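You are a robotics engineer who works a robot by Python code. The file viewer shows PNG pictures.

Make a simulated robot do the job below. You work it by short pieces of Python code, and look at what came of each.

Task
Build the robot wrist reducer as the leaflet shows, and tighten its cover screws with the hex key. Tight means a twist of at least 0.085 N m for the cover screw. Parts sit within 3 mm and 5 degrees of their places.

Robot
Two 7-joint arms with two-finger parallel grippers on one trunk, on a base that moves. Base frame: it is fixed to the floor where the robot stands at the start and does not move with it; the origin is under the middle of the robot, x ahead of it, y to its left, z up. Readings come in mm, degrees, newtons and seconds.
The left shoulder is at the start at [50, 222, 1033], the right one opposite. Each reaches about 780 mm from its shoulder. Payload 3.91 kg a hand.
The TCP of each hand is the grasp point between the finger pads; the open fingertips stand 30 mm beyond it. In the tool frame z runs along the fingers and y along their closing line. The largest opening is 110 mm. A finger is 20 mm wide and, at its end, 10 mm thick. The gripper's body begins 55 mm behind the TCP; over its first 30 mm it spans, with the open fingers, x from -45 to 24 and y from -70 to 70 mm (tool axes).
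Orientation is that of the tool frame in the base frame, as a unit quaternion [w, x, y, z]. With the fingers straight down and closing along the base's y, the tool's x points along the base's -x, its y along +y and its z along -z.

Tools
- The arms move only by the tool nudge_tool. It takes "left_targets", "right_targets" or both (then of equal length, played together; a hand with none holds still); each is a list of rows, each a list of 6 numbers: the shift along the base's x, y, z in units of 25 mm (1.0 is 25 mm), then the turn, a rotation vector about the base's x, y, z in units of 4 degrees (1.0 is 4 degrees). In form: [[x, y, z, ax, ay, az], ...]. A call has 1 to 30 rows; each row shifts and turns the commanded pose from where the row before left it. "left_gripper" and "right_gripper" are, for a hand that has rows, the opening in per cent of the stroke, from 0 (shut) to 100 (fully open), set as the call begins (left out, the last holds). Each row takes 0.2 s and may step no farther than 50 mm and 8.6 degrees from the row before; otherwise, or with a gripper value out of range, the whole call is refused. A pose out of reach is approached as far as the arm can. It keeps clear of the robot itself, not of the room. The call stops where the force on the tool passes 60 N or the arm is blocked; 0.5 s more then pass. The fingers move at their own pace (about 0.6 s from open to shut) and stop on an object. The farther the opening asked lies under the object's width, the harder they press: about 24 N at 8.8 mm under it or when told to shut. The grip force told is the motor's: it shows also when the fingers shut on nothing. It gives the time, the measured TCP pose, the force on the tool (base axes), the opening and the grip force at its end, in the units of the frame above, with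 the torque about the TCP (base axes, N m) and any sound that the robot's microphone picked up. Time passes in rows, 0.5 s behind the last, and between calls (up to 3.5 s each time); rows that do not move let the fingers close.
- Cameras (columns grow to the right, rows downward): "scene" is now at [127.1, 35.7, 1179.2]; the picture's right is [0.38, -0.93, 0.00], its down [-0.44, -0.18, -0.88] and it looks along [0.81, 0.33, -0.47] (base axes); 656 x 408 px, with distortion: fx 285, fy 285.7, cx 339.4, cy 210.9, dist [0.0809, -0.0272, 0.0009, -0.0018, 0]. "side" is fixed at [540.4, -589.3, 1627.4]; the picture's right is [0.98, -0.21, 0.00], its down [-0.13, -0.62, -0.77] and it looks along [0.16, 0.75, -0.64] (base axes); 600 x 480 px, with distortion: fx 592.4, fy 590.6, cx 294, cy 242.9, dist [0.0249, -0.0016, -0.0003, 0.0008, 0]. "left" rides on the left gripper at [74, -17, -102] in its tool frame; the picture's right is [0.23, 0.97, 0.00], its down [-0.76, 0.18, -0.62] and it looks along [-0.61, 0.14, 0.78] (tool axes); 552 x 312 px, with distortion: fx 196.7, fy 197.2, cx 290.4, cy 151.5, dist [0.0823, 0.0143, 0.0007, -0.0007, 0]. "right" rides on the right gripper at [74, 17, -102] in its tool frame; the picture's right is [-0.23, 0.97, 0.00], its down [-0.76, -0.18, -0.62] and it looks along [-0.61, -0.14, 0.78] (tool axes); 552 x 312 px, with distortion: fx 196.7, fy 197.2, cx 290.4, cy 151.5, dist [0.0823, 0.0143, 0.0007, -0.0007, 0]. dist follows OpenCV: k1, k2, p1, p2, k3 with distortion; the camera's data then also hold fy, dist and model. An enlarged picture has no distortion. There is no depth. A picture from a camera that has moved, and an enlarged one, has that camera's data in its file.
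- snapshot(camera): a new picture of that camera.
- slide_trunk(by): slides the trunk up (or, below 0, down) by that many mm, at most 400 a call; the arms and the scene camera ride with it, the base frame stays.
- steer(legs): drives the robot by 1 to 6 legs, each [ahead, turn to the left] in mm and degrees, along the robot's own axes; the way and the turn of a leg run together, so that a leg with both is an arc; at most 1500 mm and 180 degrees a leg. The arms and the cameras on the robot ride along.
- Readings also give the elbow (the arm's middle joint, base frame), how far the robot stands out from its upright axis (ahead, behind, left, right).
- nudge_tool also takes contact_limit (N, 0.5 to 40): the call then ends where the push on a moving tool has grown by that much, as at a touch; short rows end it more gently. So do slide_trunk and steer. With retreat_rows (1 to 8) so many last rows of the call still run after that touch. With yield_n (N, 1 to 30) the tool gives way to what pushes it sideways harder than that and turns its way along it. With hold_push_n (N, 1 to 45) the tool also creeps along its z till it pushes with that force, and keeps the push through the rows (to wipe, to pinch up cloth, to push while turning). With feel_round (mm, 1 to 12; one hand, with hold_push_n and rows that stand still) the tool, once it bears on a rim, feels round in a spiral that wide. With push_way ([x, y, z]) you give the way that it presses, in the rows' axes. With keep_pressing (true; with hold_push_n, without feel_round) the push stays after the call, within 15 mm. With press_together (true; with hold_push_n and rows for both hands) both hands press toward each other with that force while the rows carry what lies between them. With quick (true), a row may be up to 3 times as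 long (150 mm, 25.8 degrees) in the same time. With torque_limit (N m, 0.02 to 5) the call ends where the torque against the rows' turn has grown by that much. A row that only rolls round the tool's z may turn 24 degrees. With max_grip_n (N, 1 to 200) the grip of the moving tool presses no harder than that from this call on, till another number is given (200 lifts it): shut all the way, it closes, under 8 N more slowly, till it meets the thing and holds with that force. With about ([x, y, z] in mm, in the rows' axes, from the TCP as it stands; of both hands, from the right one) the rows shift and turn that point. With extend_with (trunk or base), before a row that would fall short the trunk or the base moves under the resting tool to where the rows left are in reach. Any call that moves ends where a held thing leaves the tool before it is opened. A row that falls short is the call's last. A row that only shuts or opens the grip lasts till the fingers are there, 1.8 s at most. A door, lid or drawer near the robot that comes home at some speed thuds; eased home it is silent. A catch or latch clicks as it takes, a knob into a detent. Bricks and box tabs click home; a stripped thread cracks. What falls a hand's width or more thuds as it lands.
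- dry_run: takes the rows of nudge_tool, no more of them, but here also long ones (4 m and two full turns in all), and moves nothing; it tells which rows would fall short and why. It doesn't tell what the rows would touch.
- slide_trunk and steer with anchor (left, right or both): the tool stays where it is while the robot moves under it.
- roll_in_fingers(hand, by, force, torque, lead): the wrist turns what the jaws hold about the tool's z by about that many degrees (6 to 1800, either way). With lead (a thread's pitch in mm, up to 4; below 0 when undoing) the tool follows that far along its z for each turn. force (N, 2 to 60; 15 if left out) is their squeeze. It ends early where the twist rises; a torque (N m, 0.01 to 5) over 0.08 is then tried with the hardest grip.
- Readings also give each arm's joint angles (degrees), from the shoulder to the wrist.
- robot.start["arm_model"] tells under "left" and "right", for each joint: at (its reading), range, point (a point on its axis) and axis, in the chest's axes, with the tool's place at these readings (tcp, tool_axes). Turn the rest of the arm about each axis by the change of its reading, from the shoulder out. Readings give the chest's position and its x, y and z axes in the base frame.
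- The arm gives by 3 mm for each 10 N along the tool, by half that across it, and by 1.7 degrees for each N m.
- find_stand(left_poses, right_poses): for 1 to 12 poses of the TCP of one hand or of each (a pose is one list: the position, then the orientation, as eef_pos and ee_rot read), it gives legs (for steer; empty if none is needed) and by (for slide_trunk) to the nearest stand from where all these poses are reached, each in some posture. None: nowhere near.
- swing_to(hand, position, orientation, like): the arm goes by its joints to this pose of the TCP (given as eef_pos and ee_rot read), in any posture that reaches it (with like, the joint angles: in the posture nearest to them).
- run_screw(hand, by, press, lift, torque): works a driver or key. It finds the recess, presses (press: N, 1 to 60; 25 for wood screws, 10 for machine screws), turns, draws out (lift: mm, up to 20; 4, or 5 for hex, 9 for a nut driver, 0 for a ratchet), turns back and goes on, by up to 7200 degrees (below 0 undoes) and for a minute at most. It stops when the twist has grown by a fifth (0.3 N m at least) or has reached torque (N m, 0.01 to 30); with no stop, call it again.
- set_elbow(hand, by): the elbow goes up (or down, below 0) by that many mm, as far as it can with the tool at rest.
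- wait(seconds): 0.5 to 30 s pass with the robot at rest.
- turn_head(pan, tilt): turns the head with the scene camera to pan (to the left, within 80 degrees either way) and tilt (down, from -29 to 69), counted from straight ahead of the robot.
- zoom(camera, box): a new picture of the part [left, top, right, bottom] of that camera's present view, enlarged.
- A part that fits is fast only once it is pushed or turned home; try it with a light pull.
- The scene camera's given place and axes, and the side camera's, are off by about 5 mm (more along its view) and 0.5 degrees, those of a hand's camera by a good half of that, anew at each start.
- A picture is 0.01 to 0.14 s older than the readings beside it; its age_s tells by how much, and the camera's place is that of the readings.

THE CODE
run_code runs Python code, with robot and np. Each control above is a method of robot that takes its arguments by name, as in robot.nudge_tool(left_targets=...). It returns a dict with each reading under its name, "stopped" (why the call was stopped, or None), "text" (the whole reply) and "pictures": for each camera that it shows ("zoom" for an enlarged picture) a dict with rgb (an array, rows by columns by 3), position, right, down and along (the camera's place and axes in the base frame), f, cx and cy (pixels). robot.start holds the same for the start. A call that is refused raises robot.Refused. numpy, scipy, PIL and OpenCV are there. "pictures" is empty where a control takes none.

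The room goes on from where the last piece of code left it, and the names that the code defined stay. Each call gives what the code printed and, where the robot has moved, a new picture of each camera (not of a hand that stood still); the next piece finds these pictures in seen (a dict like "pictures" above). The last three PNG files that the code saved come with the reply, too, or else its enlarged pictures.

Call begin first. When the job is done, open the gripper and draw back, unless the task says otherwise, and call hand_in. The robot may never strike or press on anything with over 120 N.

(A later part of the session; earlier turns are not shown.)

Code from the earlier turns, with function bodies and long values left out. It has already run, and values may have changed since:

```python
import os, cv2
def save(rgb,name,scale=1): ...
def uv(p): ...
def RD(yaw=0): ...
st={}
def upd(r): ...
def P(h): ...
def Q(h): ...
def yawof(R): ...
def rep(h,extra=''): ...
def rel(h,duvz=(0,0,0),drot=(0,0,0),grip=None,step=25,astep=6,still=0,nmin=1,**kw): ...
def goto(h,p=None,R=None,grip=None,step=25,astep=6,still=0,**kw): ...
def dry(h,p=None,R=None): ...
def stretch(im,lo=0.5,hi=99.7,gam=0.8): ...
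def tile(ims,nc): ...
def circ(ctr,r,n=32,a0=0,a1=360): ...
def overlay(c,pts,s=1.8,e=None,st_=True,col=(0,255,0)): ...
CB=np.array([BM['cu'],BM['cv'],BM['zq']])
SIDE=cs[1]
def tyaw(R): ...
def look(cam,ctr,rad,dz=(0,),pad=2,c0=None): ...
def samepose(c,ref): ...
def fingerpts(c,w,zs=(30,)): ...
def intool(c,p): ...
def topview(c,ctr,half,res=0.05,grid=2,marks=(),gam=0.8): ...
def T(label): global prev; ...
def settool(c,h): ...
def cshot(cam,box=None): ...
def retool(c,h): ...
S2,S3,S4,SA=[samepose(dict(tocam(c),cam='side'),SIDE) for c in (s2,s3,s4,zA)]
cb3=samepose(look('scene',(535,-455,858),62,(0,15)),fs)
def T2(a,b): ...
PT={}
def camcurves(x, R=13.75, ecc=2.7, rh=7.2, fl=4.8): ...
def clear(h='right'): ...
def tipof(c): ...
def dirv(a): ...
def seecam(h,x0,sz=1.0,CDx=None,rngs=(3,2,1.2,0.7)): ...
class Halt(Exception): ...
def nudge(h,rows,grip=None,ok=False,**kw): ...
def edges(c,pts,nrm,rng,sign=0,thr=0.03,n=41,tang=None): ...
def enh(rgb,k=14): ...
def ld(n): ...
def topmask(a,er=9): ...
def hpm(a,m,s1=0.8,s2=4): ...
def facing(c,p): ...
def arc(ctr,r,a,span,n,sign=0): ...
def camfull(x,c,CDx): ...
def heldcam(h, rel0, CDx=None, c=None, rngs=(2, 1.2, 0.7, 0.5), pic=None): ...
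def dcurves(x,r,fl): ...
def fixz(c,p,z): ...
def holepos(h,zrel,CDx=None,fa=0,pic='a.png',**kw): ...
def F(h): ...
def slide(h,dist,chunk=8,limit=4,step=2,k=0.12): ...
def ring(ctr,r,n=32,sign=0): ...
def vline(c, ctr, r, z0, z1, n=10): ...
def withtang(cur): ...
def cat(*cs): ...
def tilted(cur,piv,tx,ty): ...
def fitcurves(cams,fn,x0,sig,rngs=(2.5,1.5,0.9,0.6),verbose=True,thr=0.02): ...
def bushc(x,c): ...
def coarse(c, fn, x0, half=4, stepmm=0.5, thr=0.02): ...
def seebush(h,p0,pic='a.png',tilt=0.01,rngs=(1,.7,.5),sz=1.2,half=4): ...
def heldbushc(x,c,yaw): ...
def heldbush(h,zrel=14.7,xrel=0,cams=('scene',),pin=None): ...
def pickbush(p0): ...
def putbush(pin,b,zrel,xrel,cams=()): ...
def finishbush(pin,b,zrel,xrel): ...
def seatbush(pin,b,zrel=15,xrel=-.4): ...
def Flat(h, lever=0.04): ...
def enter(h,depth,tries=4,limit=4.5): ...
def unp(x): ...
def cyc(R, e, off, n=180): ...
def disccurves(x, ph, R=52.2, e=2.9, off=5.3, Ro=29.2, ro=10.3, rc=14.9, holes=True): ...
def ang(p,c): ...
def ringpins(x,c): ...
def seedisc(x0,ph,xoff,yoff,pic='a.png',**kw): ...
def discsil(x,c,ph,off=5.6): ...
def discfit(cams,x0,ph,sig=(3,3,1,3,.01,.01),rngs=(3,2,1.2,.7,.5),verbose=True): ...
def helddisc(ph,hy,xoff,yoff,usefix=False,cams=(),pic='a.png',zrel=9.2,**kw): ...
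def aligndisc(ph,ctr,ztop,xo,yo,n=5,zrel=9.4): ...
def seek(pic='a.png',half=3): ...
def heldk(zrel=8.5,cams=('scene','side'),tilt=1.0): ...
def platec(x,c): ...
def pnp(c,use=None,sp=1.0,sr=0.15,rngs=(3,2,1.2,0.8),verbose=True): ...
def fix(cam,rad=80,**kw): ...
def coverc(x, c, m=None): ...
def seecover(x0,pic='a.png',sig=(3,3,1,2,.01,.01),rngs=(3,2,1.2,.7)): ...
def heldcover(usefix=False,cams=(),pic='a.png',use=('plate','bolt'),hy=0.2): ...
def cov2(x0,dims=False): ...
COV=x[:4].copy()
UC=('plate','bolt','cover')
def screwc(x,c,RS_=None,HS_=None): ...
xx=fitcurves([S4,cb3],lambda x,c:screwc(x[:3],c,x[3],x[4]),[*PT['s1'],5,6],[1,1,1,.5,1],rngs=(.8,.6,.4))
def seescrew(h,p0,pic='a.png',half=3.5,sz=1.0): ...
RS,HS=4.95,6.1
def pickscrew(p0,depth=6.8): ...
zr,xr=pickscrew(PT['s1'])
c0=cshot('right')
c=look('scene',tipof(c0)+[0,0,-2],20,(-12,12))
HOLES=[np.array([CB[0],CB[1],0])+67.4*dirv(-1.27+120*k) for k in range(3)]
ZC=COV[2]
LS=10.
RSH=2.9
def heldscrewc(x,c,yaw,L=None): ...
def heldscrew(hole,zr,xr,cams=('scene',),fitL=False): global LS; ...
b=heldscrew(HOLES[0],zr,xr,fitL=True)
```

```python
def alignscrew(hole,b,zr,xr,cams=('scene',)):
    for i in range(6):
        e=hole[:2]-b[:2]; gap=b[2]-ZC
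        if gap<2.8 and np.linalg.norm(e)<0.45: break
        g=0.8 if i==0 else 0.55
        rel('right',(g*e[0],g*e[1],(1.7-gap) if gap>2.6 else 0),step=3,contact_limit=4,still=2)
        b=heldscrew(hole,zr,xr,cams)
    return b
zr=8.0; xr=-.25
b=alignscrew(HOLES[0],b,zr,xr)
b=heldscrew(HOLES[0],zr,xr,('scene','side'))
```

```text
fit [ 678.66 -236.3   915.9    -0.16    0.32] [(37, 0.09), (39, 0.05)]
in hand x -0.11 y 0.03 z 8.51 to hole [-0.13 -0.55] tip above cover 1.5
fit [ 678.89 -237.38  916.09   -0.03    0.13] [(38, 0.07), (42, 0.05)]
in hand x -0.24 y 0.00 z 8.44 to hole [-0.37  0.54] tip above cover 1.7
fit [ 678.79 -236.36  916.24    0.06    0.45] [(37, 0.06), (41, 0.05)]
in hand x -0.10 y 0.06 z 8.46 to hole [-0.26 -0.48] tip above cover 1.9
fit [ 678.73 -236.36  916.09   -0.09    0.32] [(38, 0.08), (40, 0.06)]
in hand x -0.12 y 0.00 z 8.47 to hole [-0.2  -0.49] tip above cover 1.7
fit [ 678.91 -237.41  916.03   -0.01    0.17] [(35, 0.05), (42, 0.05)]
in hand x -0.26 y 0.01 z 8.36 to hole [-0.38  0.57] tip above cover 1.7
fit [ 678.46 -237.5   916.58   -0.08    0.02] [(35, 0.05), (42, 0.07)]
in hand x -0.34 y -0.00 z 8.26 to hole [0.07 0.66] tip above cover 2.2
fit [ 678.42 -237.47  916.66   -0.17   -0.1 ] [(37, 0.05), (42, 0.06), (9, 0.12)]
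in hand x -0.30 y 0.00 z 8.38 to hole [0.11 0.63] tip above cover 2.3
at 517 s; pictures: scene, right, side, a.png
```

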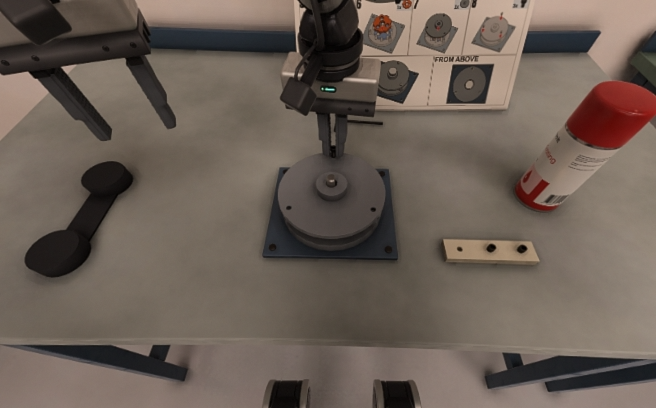

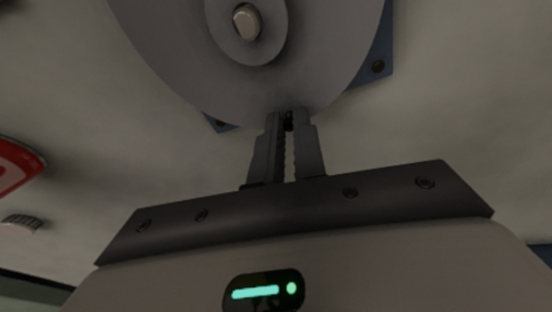

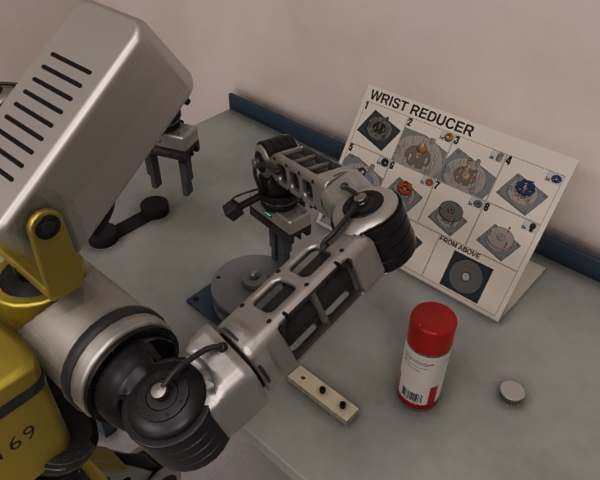

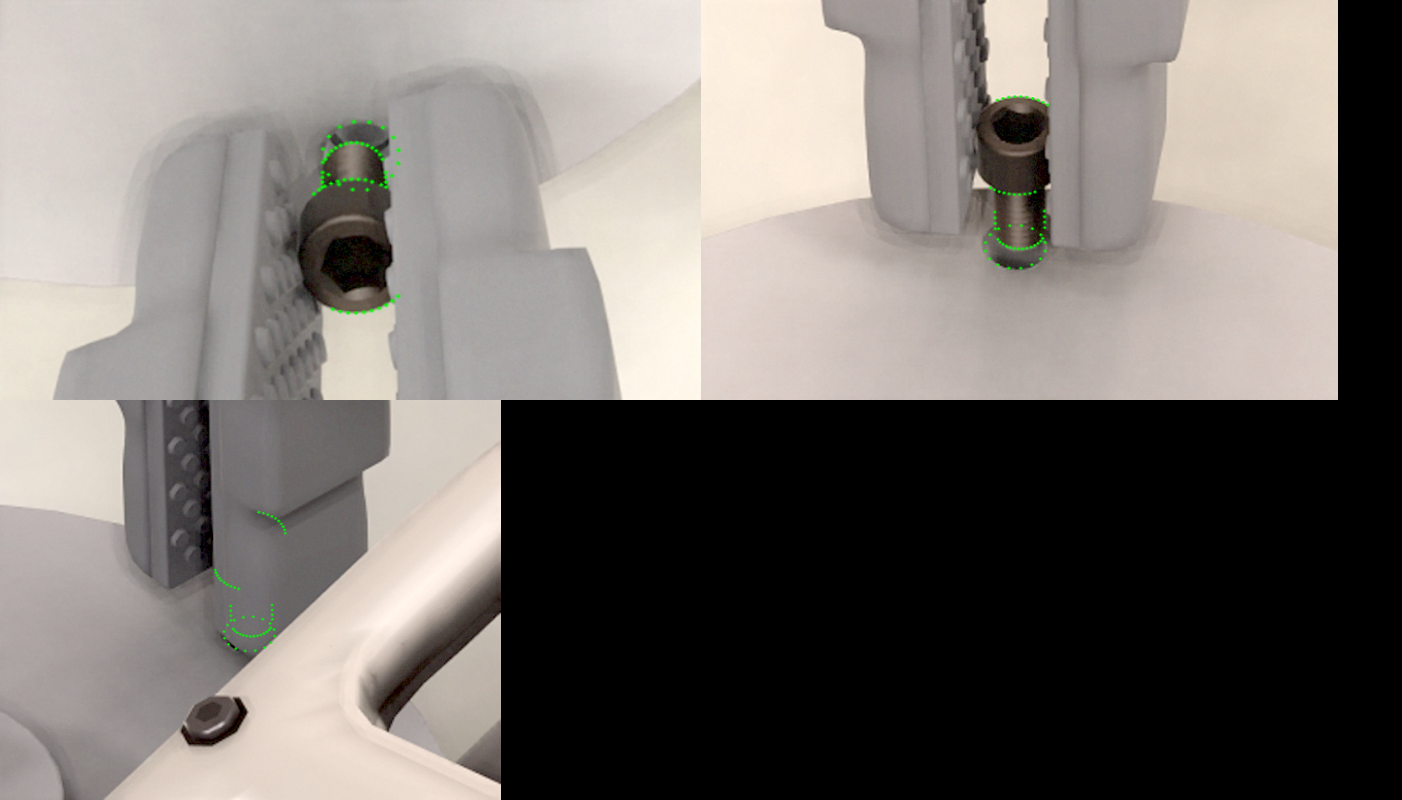

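```python
zr=8.3
r=rel('right',(0,0.15,-7),step=0.7,contact_limit=4,still=3,ok=True); rep('right')
b=heldscrew(HOLES[0],zr,xr)
if not r['stopped']:
    r=rel('right',(0,0,-4.5),step=0.5,contact_limit=3,still=3,ok=True); rep('right')
    b=heldscrew(HOLES[0],zr,xr)
```

```text
R uvz [ 677.12 -237.2   935.3 ] yaw -8.0 tilt [0.26 0.02] F [-0.27  0.31 -0.4 ] T [0.01 0.   0.01] w 9.1 g 23.9 stop None 
fit [ 678.61 -237.28  909.28   -0.17    0.48] [(31, 0.06), (30, 0.08)]
in hand x -0.18 y -0.03 z 8.32 to hole [-0.09  0.43] tip above cover -5.1
STOPPED stopped in row 6 (right hand): the force on the tool changed by as much as was asked; the commanded pose now lies on the row's line, as far along as the tool got
R uvz [ 676.85 -237.25  933.3 ] yaw -7.9 tilt [0.4  0.08] F [ 3.74 -0.1  -0.3 ] T [ 0.03 -0.03  0.  ] w 9.1 g 24.2 stop stopped in row 6 (right hand): the force on the tool changed by as much as was asked; the commanded pose now lies on the row's line, as far along as the tool got 
fit [ 679.24 -236.92  907.4     0.02    0.02] [(30, 0.09), (28, 0.07)]
in hand x -0.36 y -0.07 z 8.27 to hole [-0.72  0.07] tip above cover -7.0
at 522 s; pictures: scene, right, side, a.png
```

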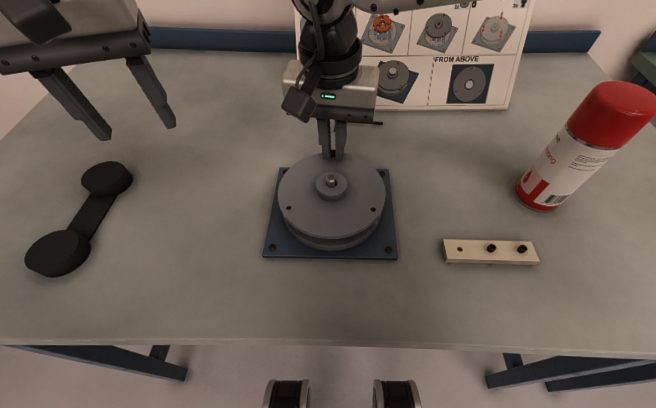

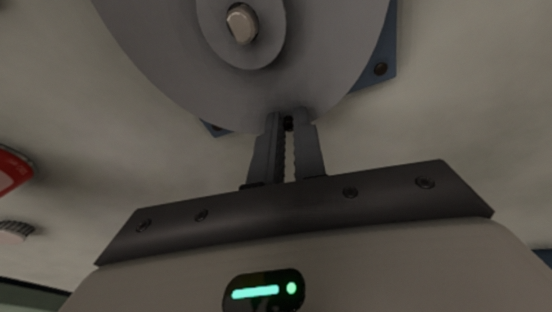

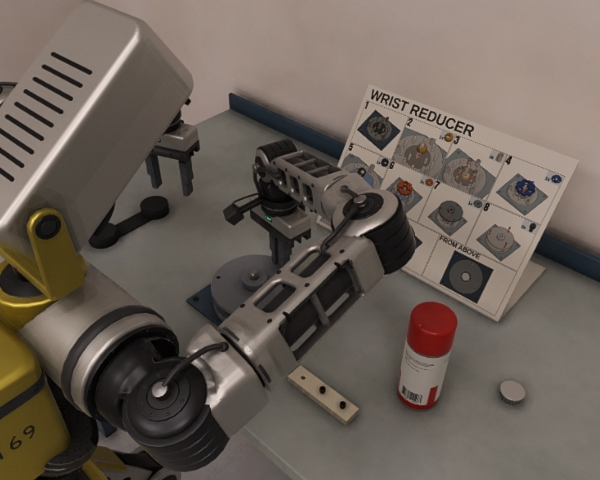

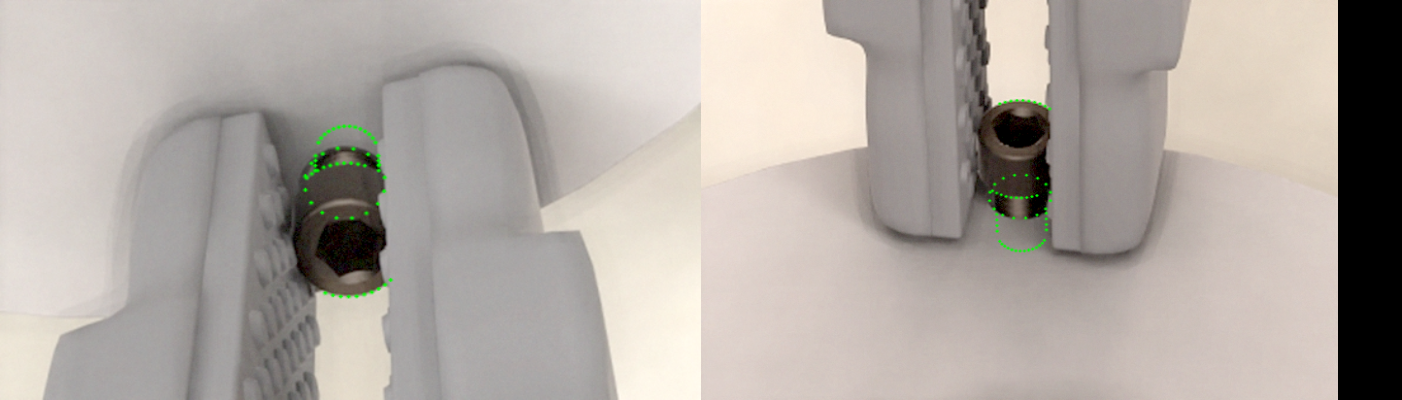

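```python
for i in range(2): upd(robot.wait(seconds=1.5)); rep('right')
print(st['text'])
```

```text
R uvz [ 676.85 -237.25  933.3 ] yaw -7.9 tilt [0.4  0.08] F [3.8  0.84 0.3 ] T [ 0.   -0.05 -0.02] w 9.1 g 24.2 stop None 
R uvz [ 676.85 -237.25  933.3 ] yaw -7.9 tilt [0.4  0.08] F [ 3.07 -0.36  0.6 ] T [ 0.02 -0.08  0.  ] w 9.1 g 24.1 stop None 
clock: 524.8
left_eef_pos: [513.8, 345.4, 1027.7]
left_ee_rot: [0.002, -0.466, 0.885, -0.002]
left_force: [-0.6, 0.0, -0.5]
left_mean force: [-0.1, 0.03, 0.09]
left_ft_torque: [0.05, -0.01, 0.01]
left_grip_width: 55.3
left_grasp_force: 0.1
left_joint angles: [95.4, 56.1, -75.7, 112.5, -79.6, 105.8, -101.9]
left_elbow: [252.1, 434.8, 1133.0]
right_eef_pos: [688.1, 202.3, 933.3]
right_ee_rot: [0.003, -0.24, 0.971, 0.002]
right_force: [2.7, 1.5, 0.6]
right_mean force: [2.02, 2.08, 0.02]
right_ft_torque: [0.06, -0.05, 0.0]
right_grip_width: 9.1
right_grasp_force: 24.1
right_joint angles: [105.2, 7.8, -108.0, 83.0, -73.1, 76.5, -101.1]
right_elbow: [750.2, -76.5, 1185.9]
trunk travel left (down, up): [-354.0, 128.0]
robot x, y, heading: [331.4, -75.3, 35.9]
stands out: [497.0, 293.0, 525.0, 308.0]
chest position: [331.9, -72.3, 1111.9]
chest axes: [[0.8122, 0.5833, -0.0003], [-0.5833, 0.8122, -0.0001], [0.0002, 0.0002, 1.0]]
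head pan, tilt: [-0.1, 55.0]
at 525 s; pictures: scene, side
```

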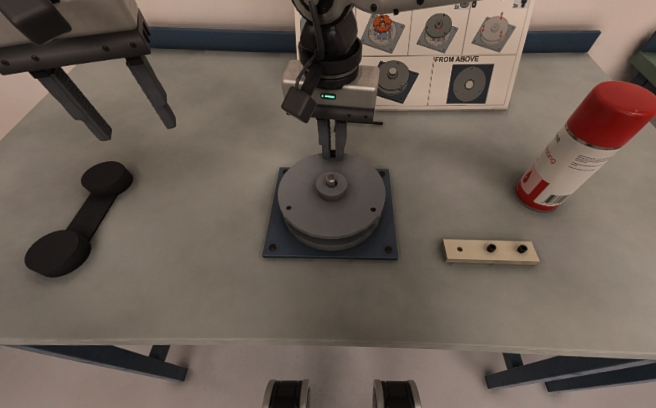

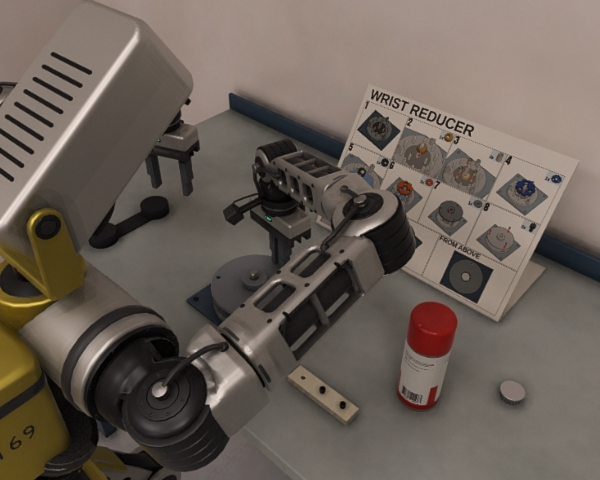

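```python
def F(h):
    k=h+'_mean force'
    return uv(np.array(st[k] if k in st else st[h+'_force'],float))
def upd(r):
    for k in('left_mean force','right_mean force'): st.pop(k,None)
    for k,v in r.items():
        if k not in('pictures',): st[k]=v
    return r
def rep(h,extra=''):
    zt=uv(Q(h).apply([0,0,1]))
    print(h[0].upper(),'uvz',uv(P(h)),'yaw %.1f'%yawof(Q(h)),'tilt',np.degrees(zt[:2]),'F',F(h),'T',uv(np.array(st[h+'_ft_torque'])),'w',st[h+'_grip_width'],'g',st[h+'_grasp_force'],'stop',(st['stopped'] or '')[:40],extra)
def headz(hole,z0,cams=('scene',)):
    # height of a screw head that stands in the hole, seen free of the fingers
    cs_=[samepose(look(n,[hole[0],hole[1],z0-3],11,(-8,6)),SIDE if n=='side' else fix(n,verbose=False,use=UC)) for n in cams]
    return cs_
rel('right',(0.4,0.05,0),still=5); rep('right')
f0=fix('right',use=UC)
r=nudge('right',[[0]*6]*4,hold_push_n=3); rep('right'); f1=fix('right',use=UC)
r=nudge('right',[[0,0,0,0,0,-2.0]]*15+[[0]*6]*3,hold_push_n=3,torque_limit=0.1,ok=True); rep('right',st['right_joint angles']); f2=fix('right',use=UC)
```

```text
R uvz [ 676.9  -237.17  933.2 ] yaw -8.0 tilt [0.3  0.13] F [0.48 0.05 0.2 ] T [ 0.02 -0.02 -0.03] w 9.1 g 23.7 stop  
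pnp right [ 1.3  -0.04 -0.62  0.06  0.02 -0.03] n 192 med 0.14 ('tcp', array([ 679.18, -236.65,  933.08]), 'yaw -7.97')
R uvz [ 676.9  -237.17  933.2 ] yaw -8.0 tilt [0.3  0.13] F [ 0.07 -0.27  2.92] T [ 0.02 -0.    0.02] w 9.1 g 23.8 stop  
pnp right [ 1.38 -0.09 -0.62  0.1   0.02 -0.02] n 196 med 0.16 ('tcp', array([ 679.18, -236.66,  933.09]), 'yaw -7.96')
R uvz [ 677.61 -237.55  932.3 ] yaw -128.3 tilt [-0.23 -0.03] F [2.32 2.92 2.98] T [ 0.06 -0.08  0.  ] w 9.1 g 24.1 stop  [111.1, 5.1, -116.6, 82.2, -64.0, 70.3, 15.7]
pnp right [ 1.4  -0.13 -0.28 -0.09 -0.07 -0.12] n 201 med 0.23 ('tcp', array([ 678.64, -237.2 ,  932.57]), 'yaw -128.26')
at 531 s; pictures: scene, right, side, 1352_zoom.png, 1355_zoom.png, 1358_zoom.png
```

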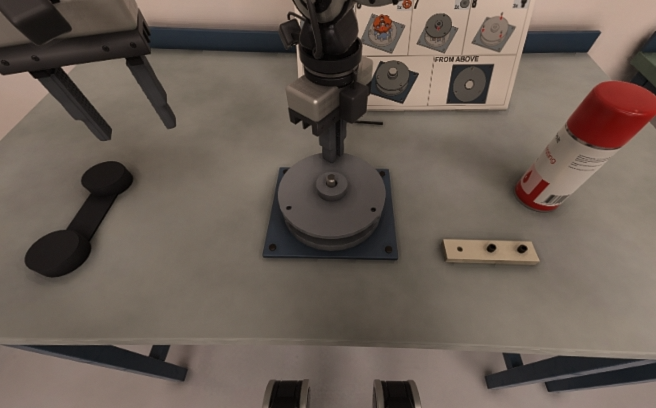

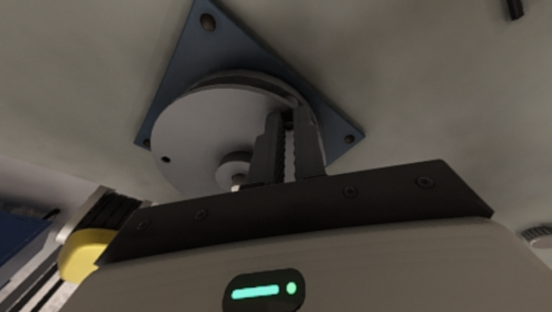

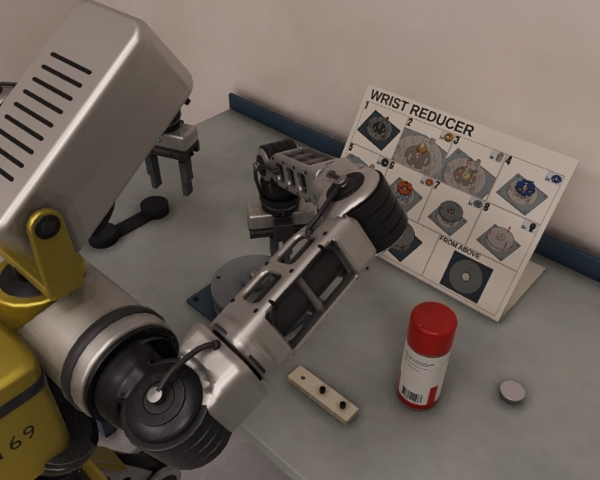

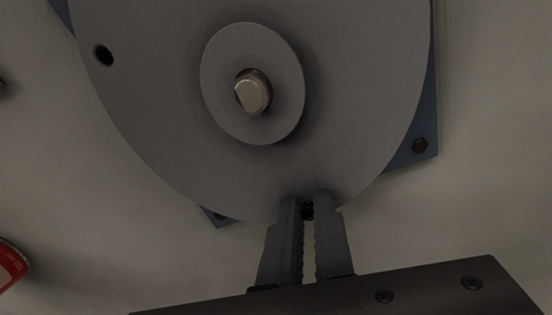

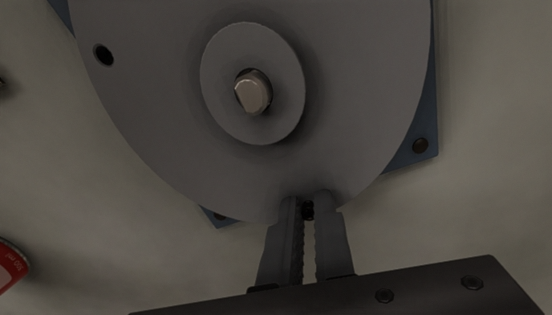

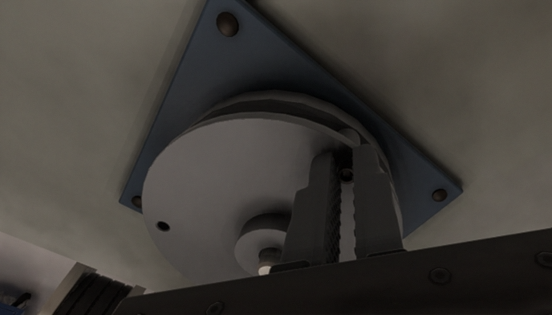

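```python
f=F('right'); rel('right',(.12*f[0],.12*f[1],0),still=2)
r=nudge('right',[[0,0,0,0,0,-2.0]]*15+[[0]*6]*3,hold_push_n=3,torque_limit=0.1,ok=True); rep('right',st['right_joint angles']); f3=fix('right',use=UC)
rel('right',(0,0,2.0),step=.5,still=5); rep('right'); f4=fix('right',use=UC)
```

```text
R uvz [ 677.46 -237.94  931.8 ] yaw 111.8 tilt [-0.09 -0.07] F [ 2.5  -1.61  2.61] T [-0.02 -0.1   0.02] w 9.1 g 24.3 stop  [121.2, -1.7, -131.3, 82.3, -46.9, 60.0, 128.1]
pnp right [ 0.67  0.46  0.03 -0.03  0.07 -0.18] n 177 med 0.17 ('tcp', array([ 678.43, -236.28,  932.08]), 'yaw 111.68')
R uvz [ 677.4  -238.02  931.8 ] yaw 111.9 tilt [0.09 0.07] F [ 0.54 -2.53 -2.14] T [-0.07 -0.07 -0.01] w 9.1 g 24.0 stop  
pnp right [ 0.72  0.32  0.04 -0.    0.09 -0.17] n 175 med 0.17 ('tcp', array([ 678.4 , -236.4 ,  932.08]), 'yaw 111.91')
at 537 s; pictures: scene, right, side, 1363_zoom.png, 1366_zoom.png
```

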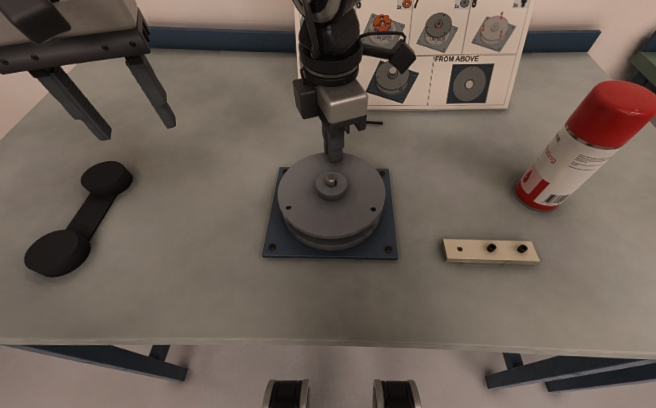

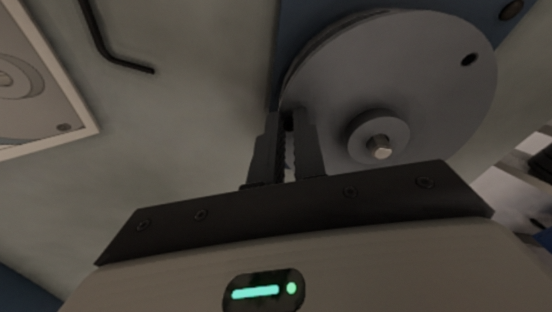

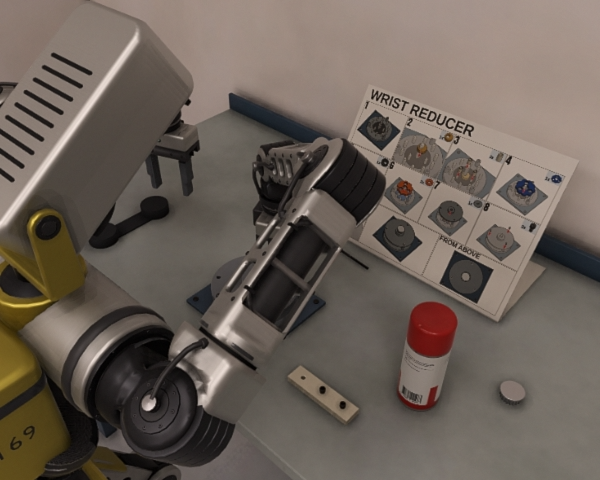

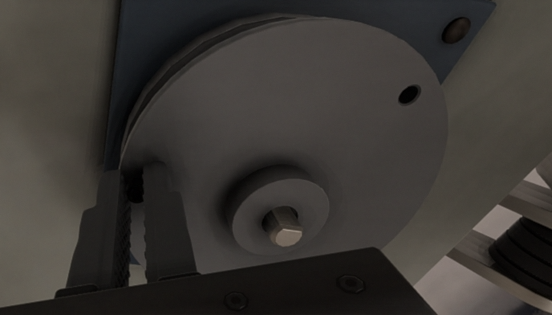

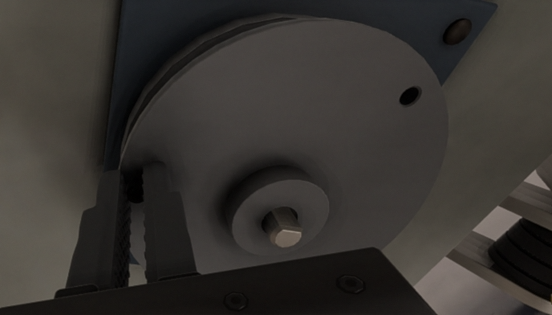

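```python
def leavescrew(back):
    rel('right',(0,0,-0.6),still=1); rel('right',grip=18,nmin=3)
    rel('right',(0,0,12),step=3,contact_limit=5); rel('right',(0,0,30),step=10)
    rel('right',(0,0,0),(0,0,back),astep=8); rep('right',st['right_joint angles'])
leavescrew(218)
goto('right',(560,-420,975),RD(-30),grip=22)
x=cov2(np.r_[COV,0,0]); print(x[:4]-COV)
goto('right',(536,-454.9,915),RD(-30),still=1); rep('right',clear())
zr,xr=pickscrew(PT['s2'],6.6); print(zr,xr)
```

```text
R uvz [ 676.38 -236.18  974.9 ] yaw -30.0 tilt [ 0.1  -0.06] F [ 0.22 -0.04  0.2 ] T [0.04 0.01 0.01] w 19.9 g 0.0 stop  [105.4, 8.9, -100.5, 81.9, -73.9, 84.4, -79.3]
fit [ 610.99 -235.43  897.46   -1.28    0.1    -0.17] [(163, 0.08), (189, 0.1)]
to shaft [0.01 0.06] da 0.03 gap -33.8
[-0.05  0.02  0.05  0.02]
R uvz [ 535.11 -454.21  914.9 ] yaw -29.9 tilt [-0.32 -0.07] F [ 0.6   1.17 -0.1 ] T [-0.03  0.03  0.02] w 23.8 g 0.0 stop  axis-to-can [250, 132] elbow [ 439. -722. 1153.] j [106.2, 59.4, -109.6, 134.9, -87.7, 80.4, -76.2] chest z 1113
fit [ 537.32 -452.97  867.13] [(52, 0.09)]
head top - tip [  0.74   0.08 -15.9 ]
fit [ 536.73 -453.99  866.97] [(52, 0.11)]
head top - tip [-1.39  0.31  0.29]
fit [ 536.92 -453.92  866.6 ] [(52, 0.07)]
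head top - tip [-0.44 -0.23  5.23]
fit [ 538.54 -454.34  866.57] [(52, 0.06)]
head top - tip [0.94 0.54 5.58]
fit [ 536.53 -455.26  866.55] [(52, 0.09)]
head top - tip [-0.63 -0.04  8.17]
fit [ 536.04 -453.87  866.53] [(52, 0.08)]
head top - tip [ 0.46 -0.21  6.7 ]
R uvz [ 536.17 -454.61  894.6 ] yaw -30.0 tilt [-0.32 -0.07] F [-0.09 -0.3  -0.4 ] T [-0.01  0.02  0.01] w 23.8 g 0.1 stop  axis-to-can [240, 119] elbow [ 443. -718. 1141.] j [102.9, 58.9, -111.3, 134.5, -92.1, 78.2, -75.5] chest z 1113
R uvz [ 536.17 -454.61  894.7 ] yaw -30.0 tilt [-0.32 -0.07] F [-0.02  0.01 -0.03] T [-0.01 -0.01  0.03] w 9.1 g 24.3 stop  
R uvz [ 536.12 -454.69  910.8 ] yaw -30.0 tilt [-0.32 -0.07] F [ 0.35  0.49 -0.6 ] T [-0.04  0.    0.  ] w 9.1 g 23.9 stop  
6.695176576642325 -0.5068775641559249
at 558 s; pictures: scene, right, side, b.png, c.png, a.png
```

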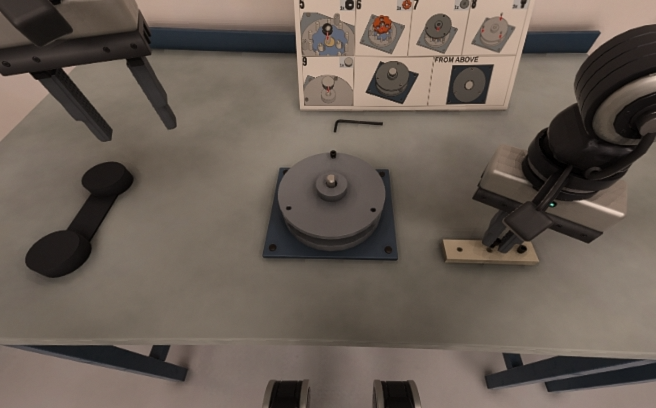

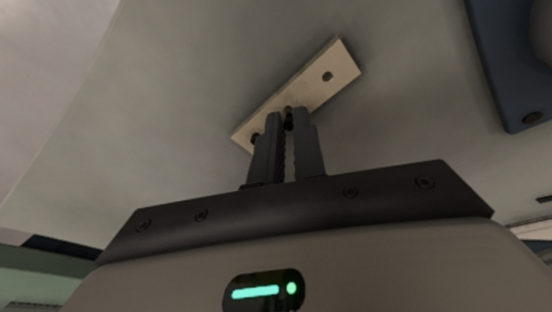

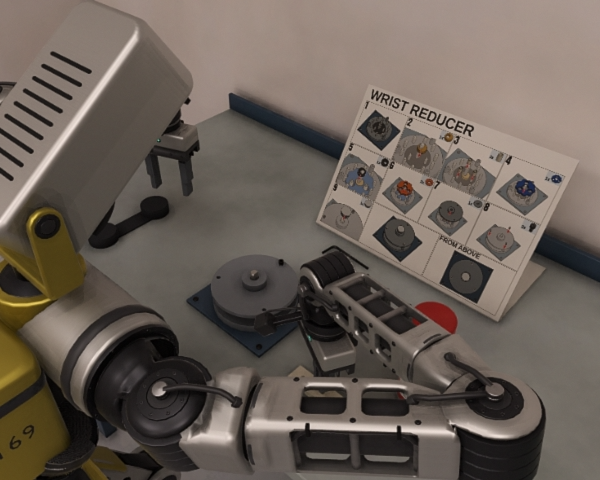

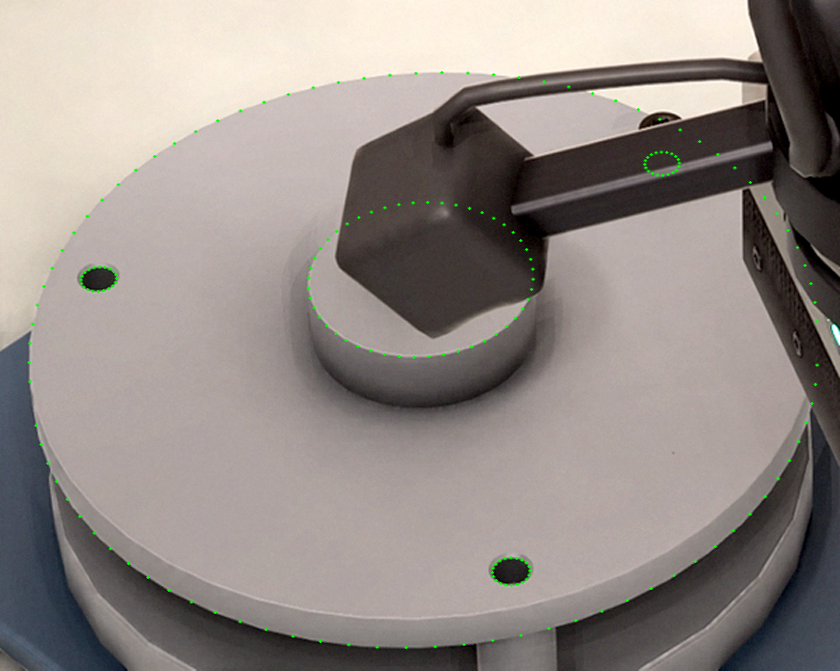

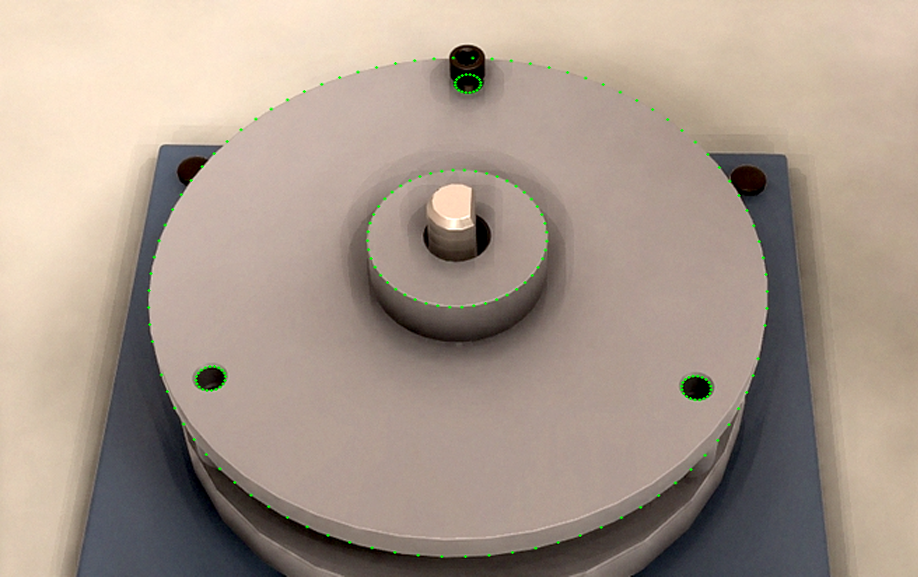

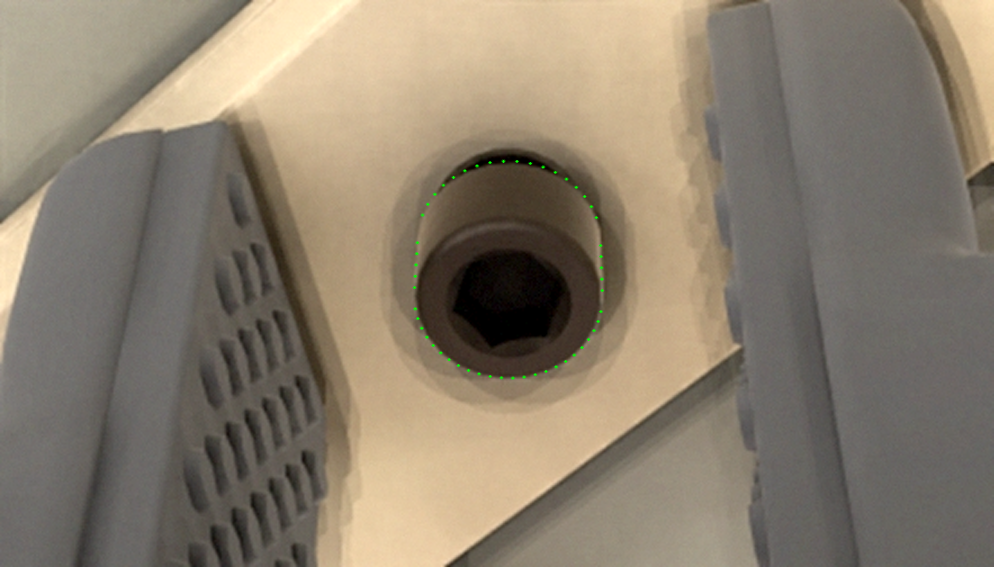

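```python
goto('left',(640,100,1030),RD(20))
rel('right',(0,0,70),step=10)
hole=HOLES[1]
goto('right',(*hole[:2],980),RD(-8),step=12,astep=4)
goto('right',(*hole[:2],948),RD(-8),step=6,contact_limit=4,still=1); rep('right',clear())
zr=7.0; xr=-.4
b=heldscrew(hole,zr,xr)
def alignscrew(hole,b,zr,xr,cams=('scene',)):
    for i in range(4):
        e=hole[:2]-b[:2]; gap=b[2]-ZC
        if gap<2.8 and np.linalg.norm(e)<(0.5 if i<2 else 0.7): break
        g=0.8 if i==0 else 0.55
        rel('right',(g*e[0],g*e[1],(1.7-gap) if gap>2.6 else 0),step=3,contact_limit=4,still=2)
        b=heldscrew(hole,zr,xr,cams)
    return b
b=alignscrew(hole,b,zr,xr)
```

```text
R uvz [ 579.51 -176.66  948.8 ] yaw -7.9 tilt [0.28 0.38] F [-0.55  0.27 -0.5 ] T [0.03 0.   0.01] w 9.1 g 23.8 stop  axis-to-can [178, 178] elbow [ 565. -464. 1182.] j [104.6, 1.5, -99.3, 95.4, -76.5, 79.7, -80.4] chest z 1112
fit [ 580.29 -175.84  922.48    0.2     0.1 ] [(39, 0.07), (24, 0.08)]
in hand x -0.45 y 0.19 z 7.21 to hole [-1.54 -0.41] tip above cover 8.1
fit [ 579.67 -175.69  915.01    0.35    0.77] [(39, 0.08), (26, 0.11)]
in hand x -0.36 y 0.17 z 7.07 to hole [-0.92 -0.55] tip above cover 0.6
fit [ 578.58 -175.66  915.03    0.2     0.96] [(40, 0.1), (23, 0.11)]
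in hand x -0.29 y 0.15 z 7.12 to hole [ 0.16 -0.59] tip above cover 0.7
at 570 s; pictures: scene, right, left, side, a.png
```

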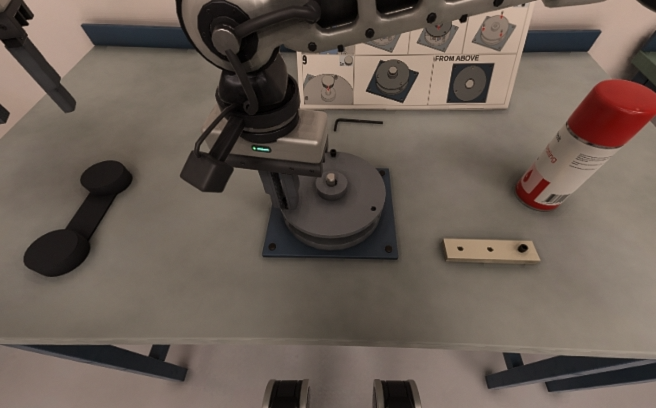

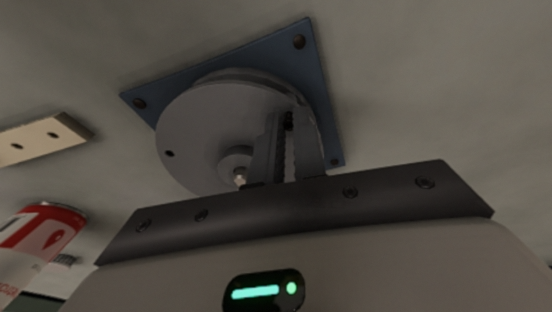

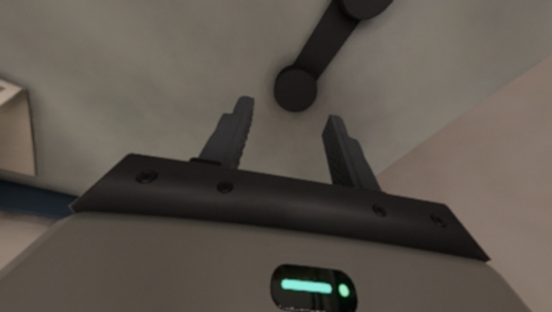

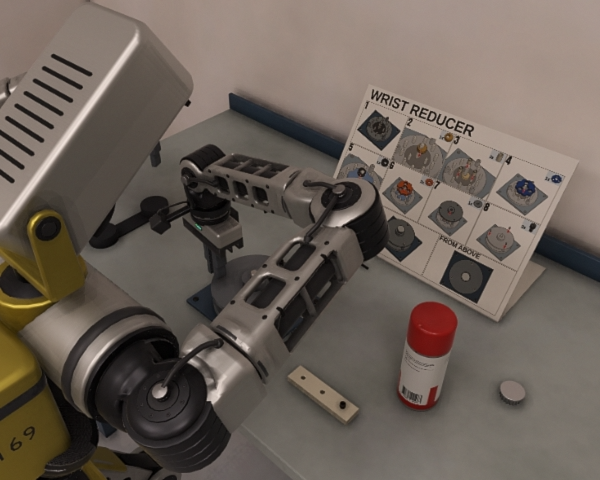

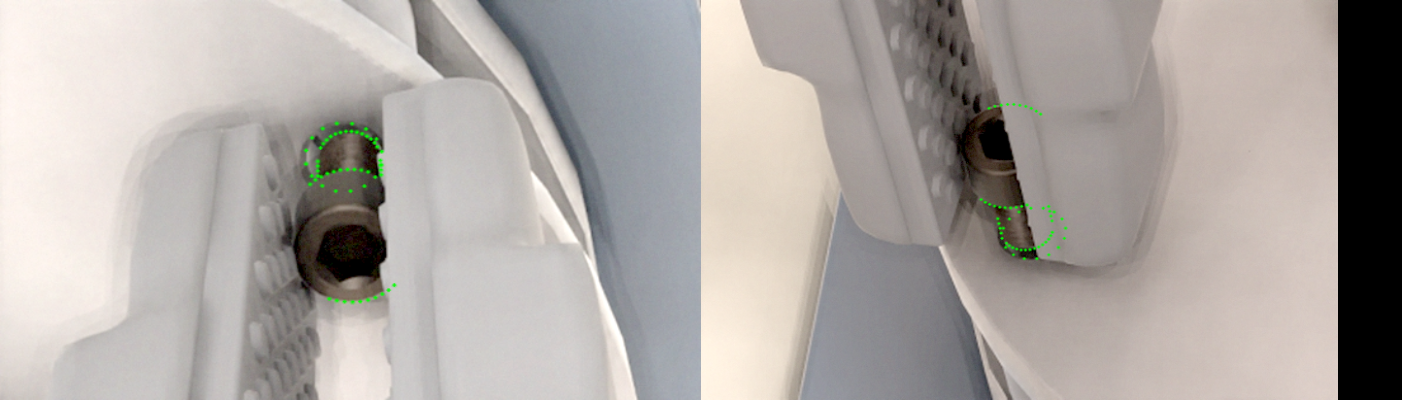

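```python
def startscrew(hole,b,zr,xr):
    e=hole[:2]-b[:2]
    r=rel('right',(.4*e[0],.4*e[1],-(b[2]-ZC)-5),step=0.7,contact_limit=4,still=3,ok=True); rep('right')
    b=heldscrew(hole,zr,xr,())
    if b[2]-ZC>-3.5: return False
    r=rel('right',(0,0,-(b[2]-ZC+8.2)),step=0.5,contact_limit=3,still=3,ok=True); rep('right')
    b=heldscrew(hole,zr,xr,())
    if b[2]-ZC>-6: return False
    for k in range(2):
        upd(robot.wait(seconds=.6)); f=F('right'); rel('right',(.12*f[0],.12*f[1],0),still=2)
        r=nudge('right',[[0]*6]*3+[[0,0,0,0,0,-2.0]]*15+[[0]*6]*3,hold_push_n=3,torque_limit=0.1,ok=True); rep('right',st['right_joint angles']); fix('right',use=UC)
        if r['stopped']: return False
    rel('right',(0,0,2.2),step=.5,still=5); rep('right'); fix('right',use=UC)
    return F('right')[2]<-1.2
ok=startscrew(hole,b,zr,xr); print(ok)
```

```text
R uvz [ 577.19 -177.83  937.2 ] yaw -7.9 tilt [0.38 0.34] F [0.24 0.25 0.07] T [-0.01 -0.03  0.02] w 9.1 g 24.0 stop  
fit [ 578.69 -176.66  909.67    0.25    0.3 ] [(32, 0.13)]
in hand x -0.38 y -0.07 z 6.93 to hole [0.06 0.41] tip above cover -4.7
R uvz [ 578.04 -178.2   934.6 ] yaw -7.9 tilt [0.49 0.3 ] F [ 0.38 -0.93  2.63] T [-0.07  0.04 -0.03] w 9.1 g 24.1 stop  
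fit [ 579.38 -176.29  907.63    0.2    -0.28] [(37, 0.11)]
in hand x -0.55 y -0.03 z 6.92 to hole [-0.63  0.04] tip above cover -6.7
R uvz [ 577.29 -176.67  934.1 ] yaw -128.5 tilt [0.57 0.08] F [4.57 2.   2.85] T [ 0.05 -0.1   0.01] w 9.1 g 23.9 stop  [111.9, -1.2, -108.8, 95.5, -69.2, 70.0, 37.8]
pnp right [ 0.56  0.96 -1.36  0.05  0.08  0.04] n 193 med 0.19 ('tcp', array([ 578.77, -176.7 ,  934.31]), 'yaw -128.32')
R uvz [ 578.78 -177.5   933.2 ] yaw 111.5 tilt [-0.25 -0.05] F [ 1.65 -1.88  2.59] T [-0.09 -0.09 -0.01] w 9.1 g 24.0 stop  [124.7, -7.2, -121.5, 95.0, -51.8, 57.4, 149.0]
pnp right [ 0.28  1.23 -0.07 -0.03  0.1   0.02] n 173 med 0.21 ('tcp', array([ 578.76, -176.  ,  933.66]), 'yaw 111.65')
R uvz [ 578.84 -177.42  933.2 ] yaw 111.9 tilt [-0.25 -0.05] F [ 0.67 -2.54 -1.82] T [-0.05 -0.06 -0.02] w 9.1 g 23.8 stop  
pnp right [-0.57  1.09 -0.98 -0.05  0.12 -0.03] n 172 med 0.19 ('tcp', array([ 578.8 , -175.95,  933.78]), 'yaw 111.88')
True
at 588 s; pictures: scene, right, side, a.png
```

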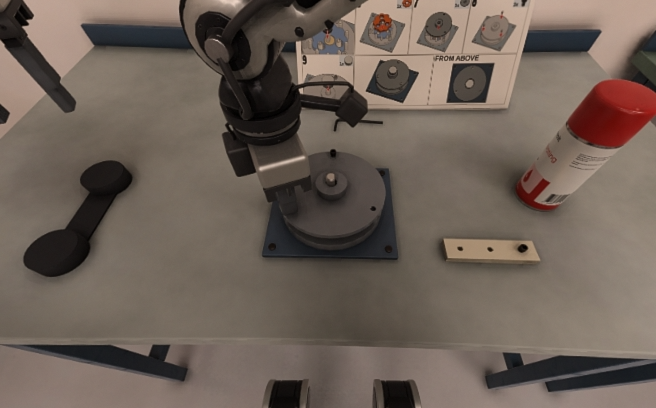

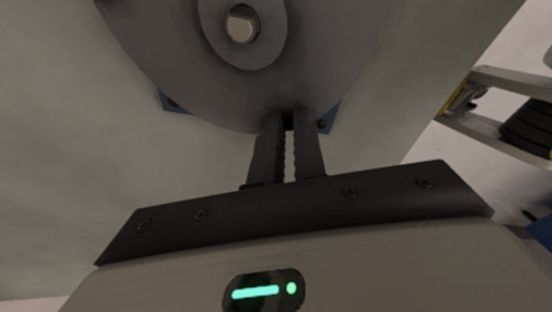

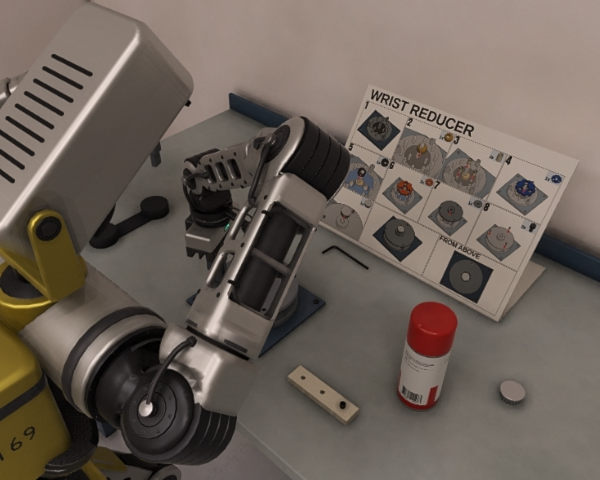

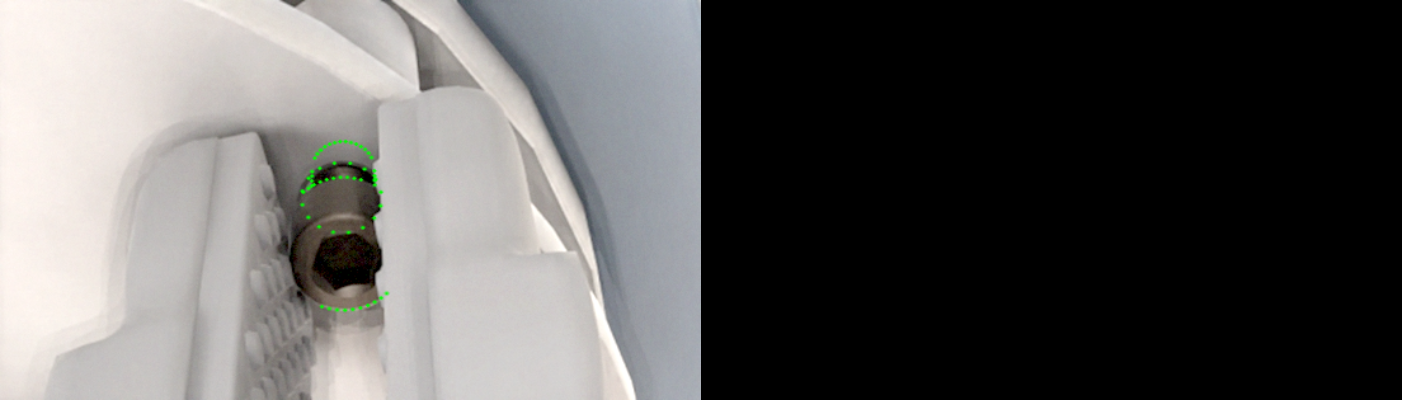

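```python
leavescrew(218)
goto('right',(545,-430,975),RD(-30),grip=22)
print(dry('right',(535.5,-495,894),RD(-30)))
goto('right',(535.5,-495,950),RD(-30)); rep('right',clear())
goto('right',(535.5,-495,915),RD(-30),still=1,contact_limit=6); rep('right',clear())
zr,xr=pickscrew(PT['s3'],6.6); print(zr,xr); zr+=0.3
rel('right',(0,0,55),step=10)
hole=HOLES[2]
goto('right',(*hole[:2],965),RD(0),step=12,astep=4)
goto('right',(*hole[:2],948),RD(0),step=6,contact_limit=4,still=1); rep('right',clear())
b=heldscrew(hole,zr,xr); b=alignscrew(hole,b,zr,xr)
```

```text
R uvz [ 577.06 -177.49  976.2 ] yaw -30.0 tilt [0.44 0.26] F [-0.02  0.14 -0.2 ] T [-0.01 -0.   -0.02] w 20.1 g 0.0 stop  [104.8, 2.0, -94.0, 94.5, -75.9, 85.3, -58.6]
every row is in reach
R uvz [ 534.22 -494.34  950.4 ] yaw -29.9 tilt [0. 0.] F [-0.24  0.18 -0.1 ] T [-0.01 -0.01  0.  ] w 24.0 g 0.1 stop  axis-to-can [283, 144] elbow [ 393. -749. 1139.] j [104.9, 69.8, -99.5, 135.2, -83.2, 89.6, -85.2] chest z 1112
R uvz [ 537.83 -495.32  914.5 ] yaw -30.4 tilt [0. 0.] F [-1.2  -0.12  0.3 ] T [0.04 0.01 0.01] w 24.0 g 0.1 stop  axis-to-can [276, 116] elbow [ 397. -746. 1125.] j [99.6, 69.4, -102.3, 134.8, -90.0, 85.4, -84.6] chest z 1112
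fit [ 535.76 -492.94  866.68] [(52, 0.09)]
head top - tip [ -1.09   1.6  -13.95]
fit [ 537.18 -494.45  866.45] [(52, 0.04)]
head top - tip [-0.09 -0.3  -1.83]
fit [ 537.41 -495.3   866.29] [(52, 0.07)]
head top - tip [-0.26 -0.17  7.29]
fit [ 537.43 -495.33  866.25] [(52, 0.06)]
head top - tip [-0.23 -0.2   7.25]
R uvz [ 536.74 -493.92  892.9 ] yaw -30.4 tilt [-0.1   0.06] F [-0.2  -0.96 -0.4 ] T [ 0.   -0.01  0.03] w 24.0 g 0.0 stop  axis-to-can [274, 104] elbow [ 399. -746. 1122.] j [96.3, 69.0, -104.1, 134.7, -94.1, 82.7, -84.0] chest z 1112
R uvz [ 536.74 -493.92  892.8 ] yaw -30.4 tilt [-0.1   0.06] F [-0.06  0.05  0.14] T [0.01 0.05 0.02] w 9.0 g 24.5 stop  
R uvz [ 535.75 -493.58  909.2 ] yaw -30.4 tilt [-0.1   0.06] F [-0.07  0.42  0.8 ] T [0.01 0.01 0.02] w 9.0 g 24.0 stop  
7.246982918699359 0.09863199492055251
R uvz [ 575.49 -294.33  949.3 ] yaw 0.0 tilt [-0.18 -0.18] F [ 0.59 -0.55  0.1 ] T [0.02 0.02 0.  ] w 9.0 g 23.5 stop  axis-to-can [144, 140] elbow [ 552. -583. 1162.] j [100.7, 24.4, -95.9, 114.2, -81.5, 84.8, -91.3] chest z 1113
fit [ 576.29 -293.23  922.31    0.25    0.25] [(40, 0.07), (42, 0.12)]
in hand x 0.06 y -0.12 z 7.55 to hole [-0.13  0.26] tip above cover 7.9
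fit [ 576.21 -293.34  914.96    0.48    1.27] [(39, 0.07), (34, 0.18)]
in hand x 0.23 y -0.02 z 7.43 to hole [-0.05  0.38] tip above cover 0.6
at 617 s; pictures: scene, right, side, a.png
```

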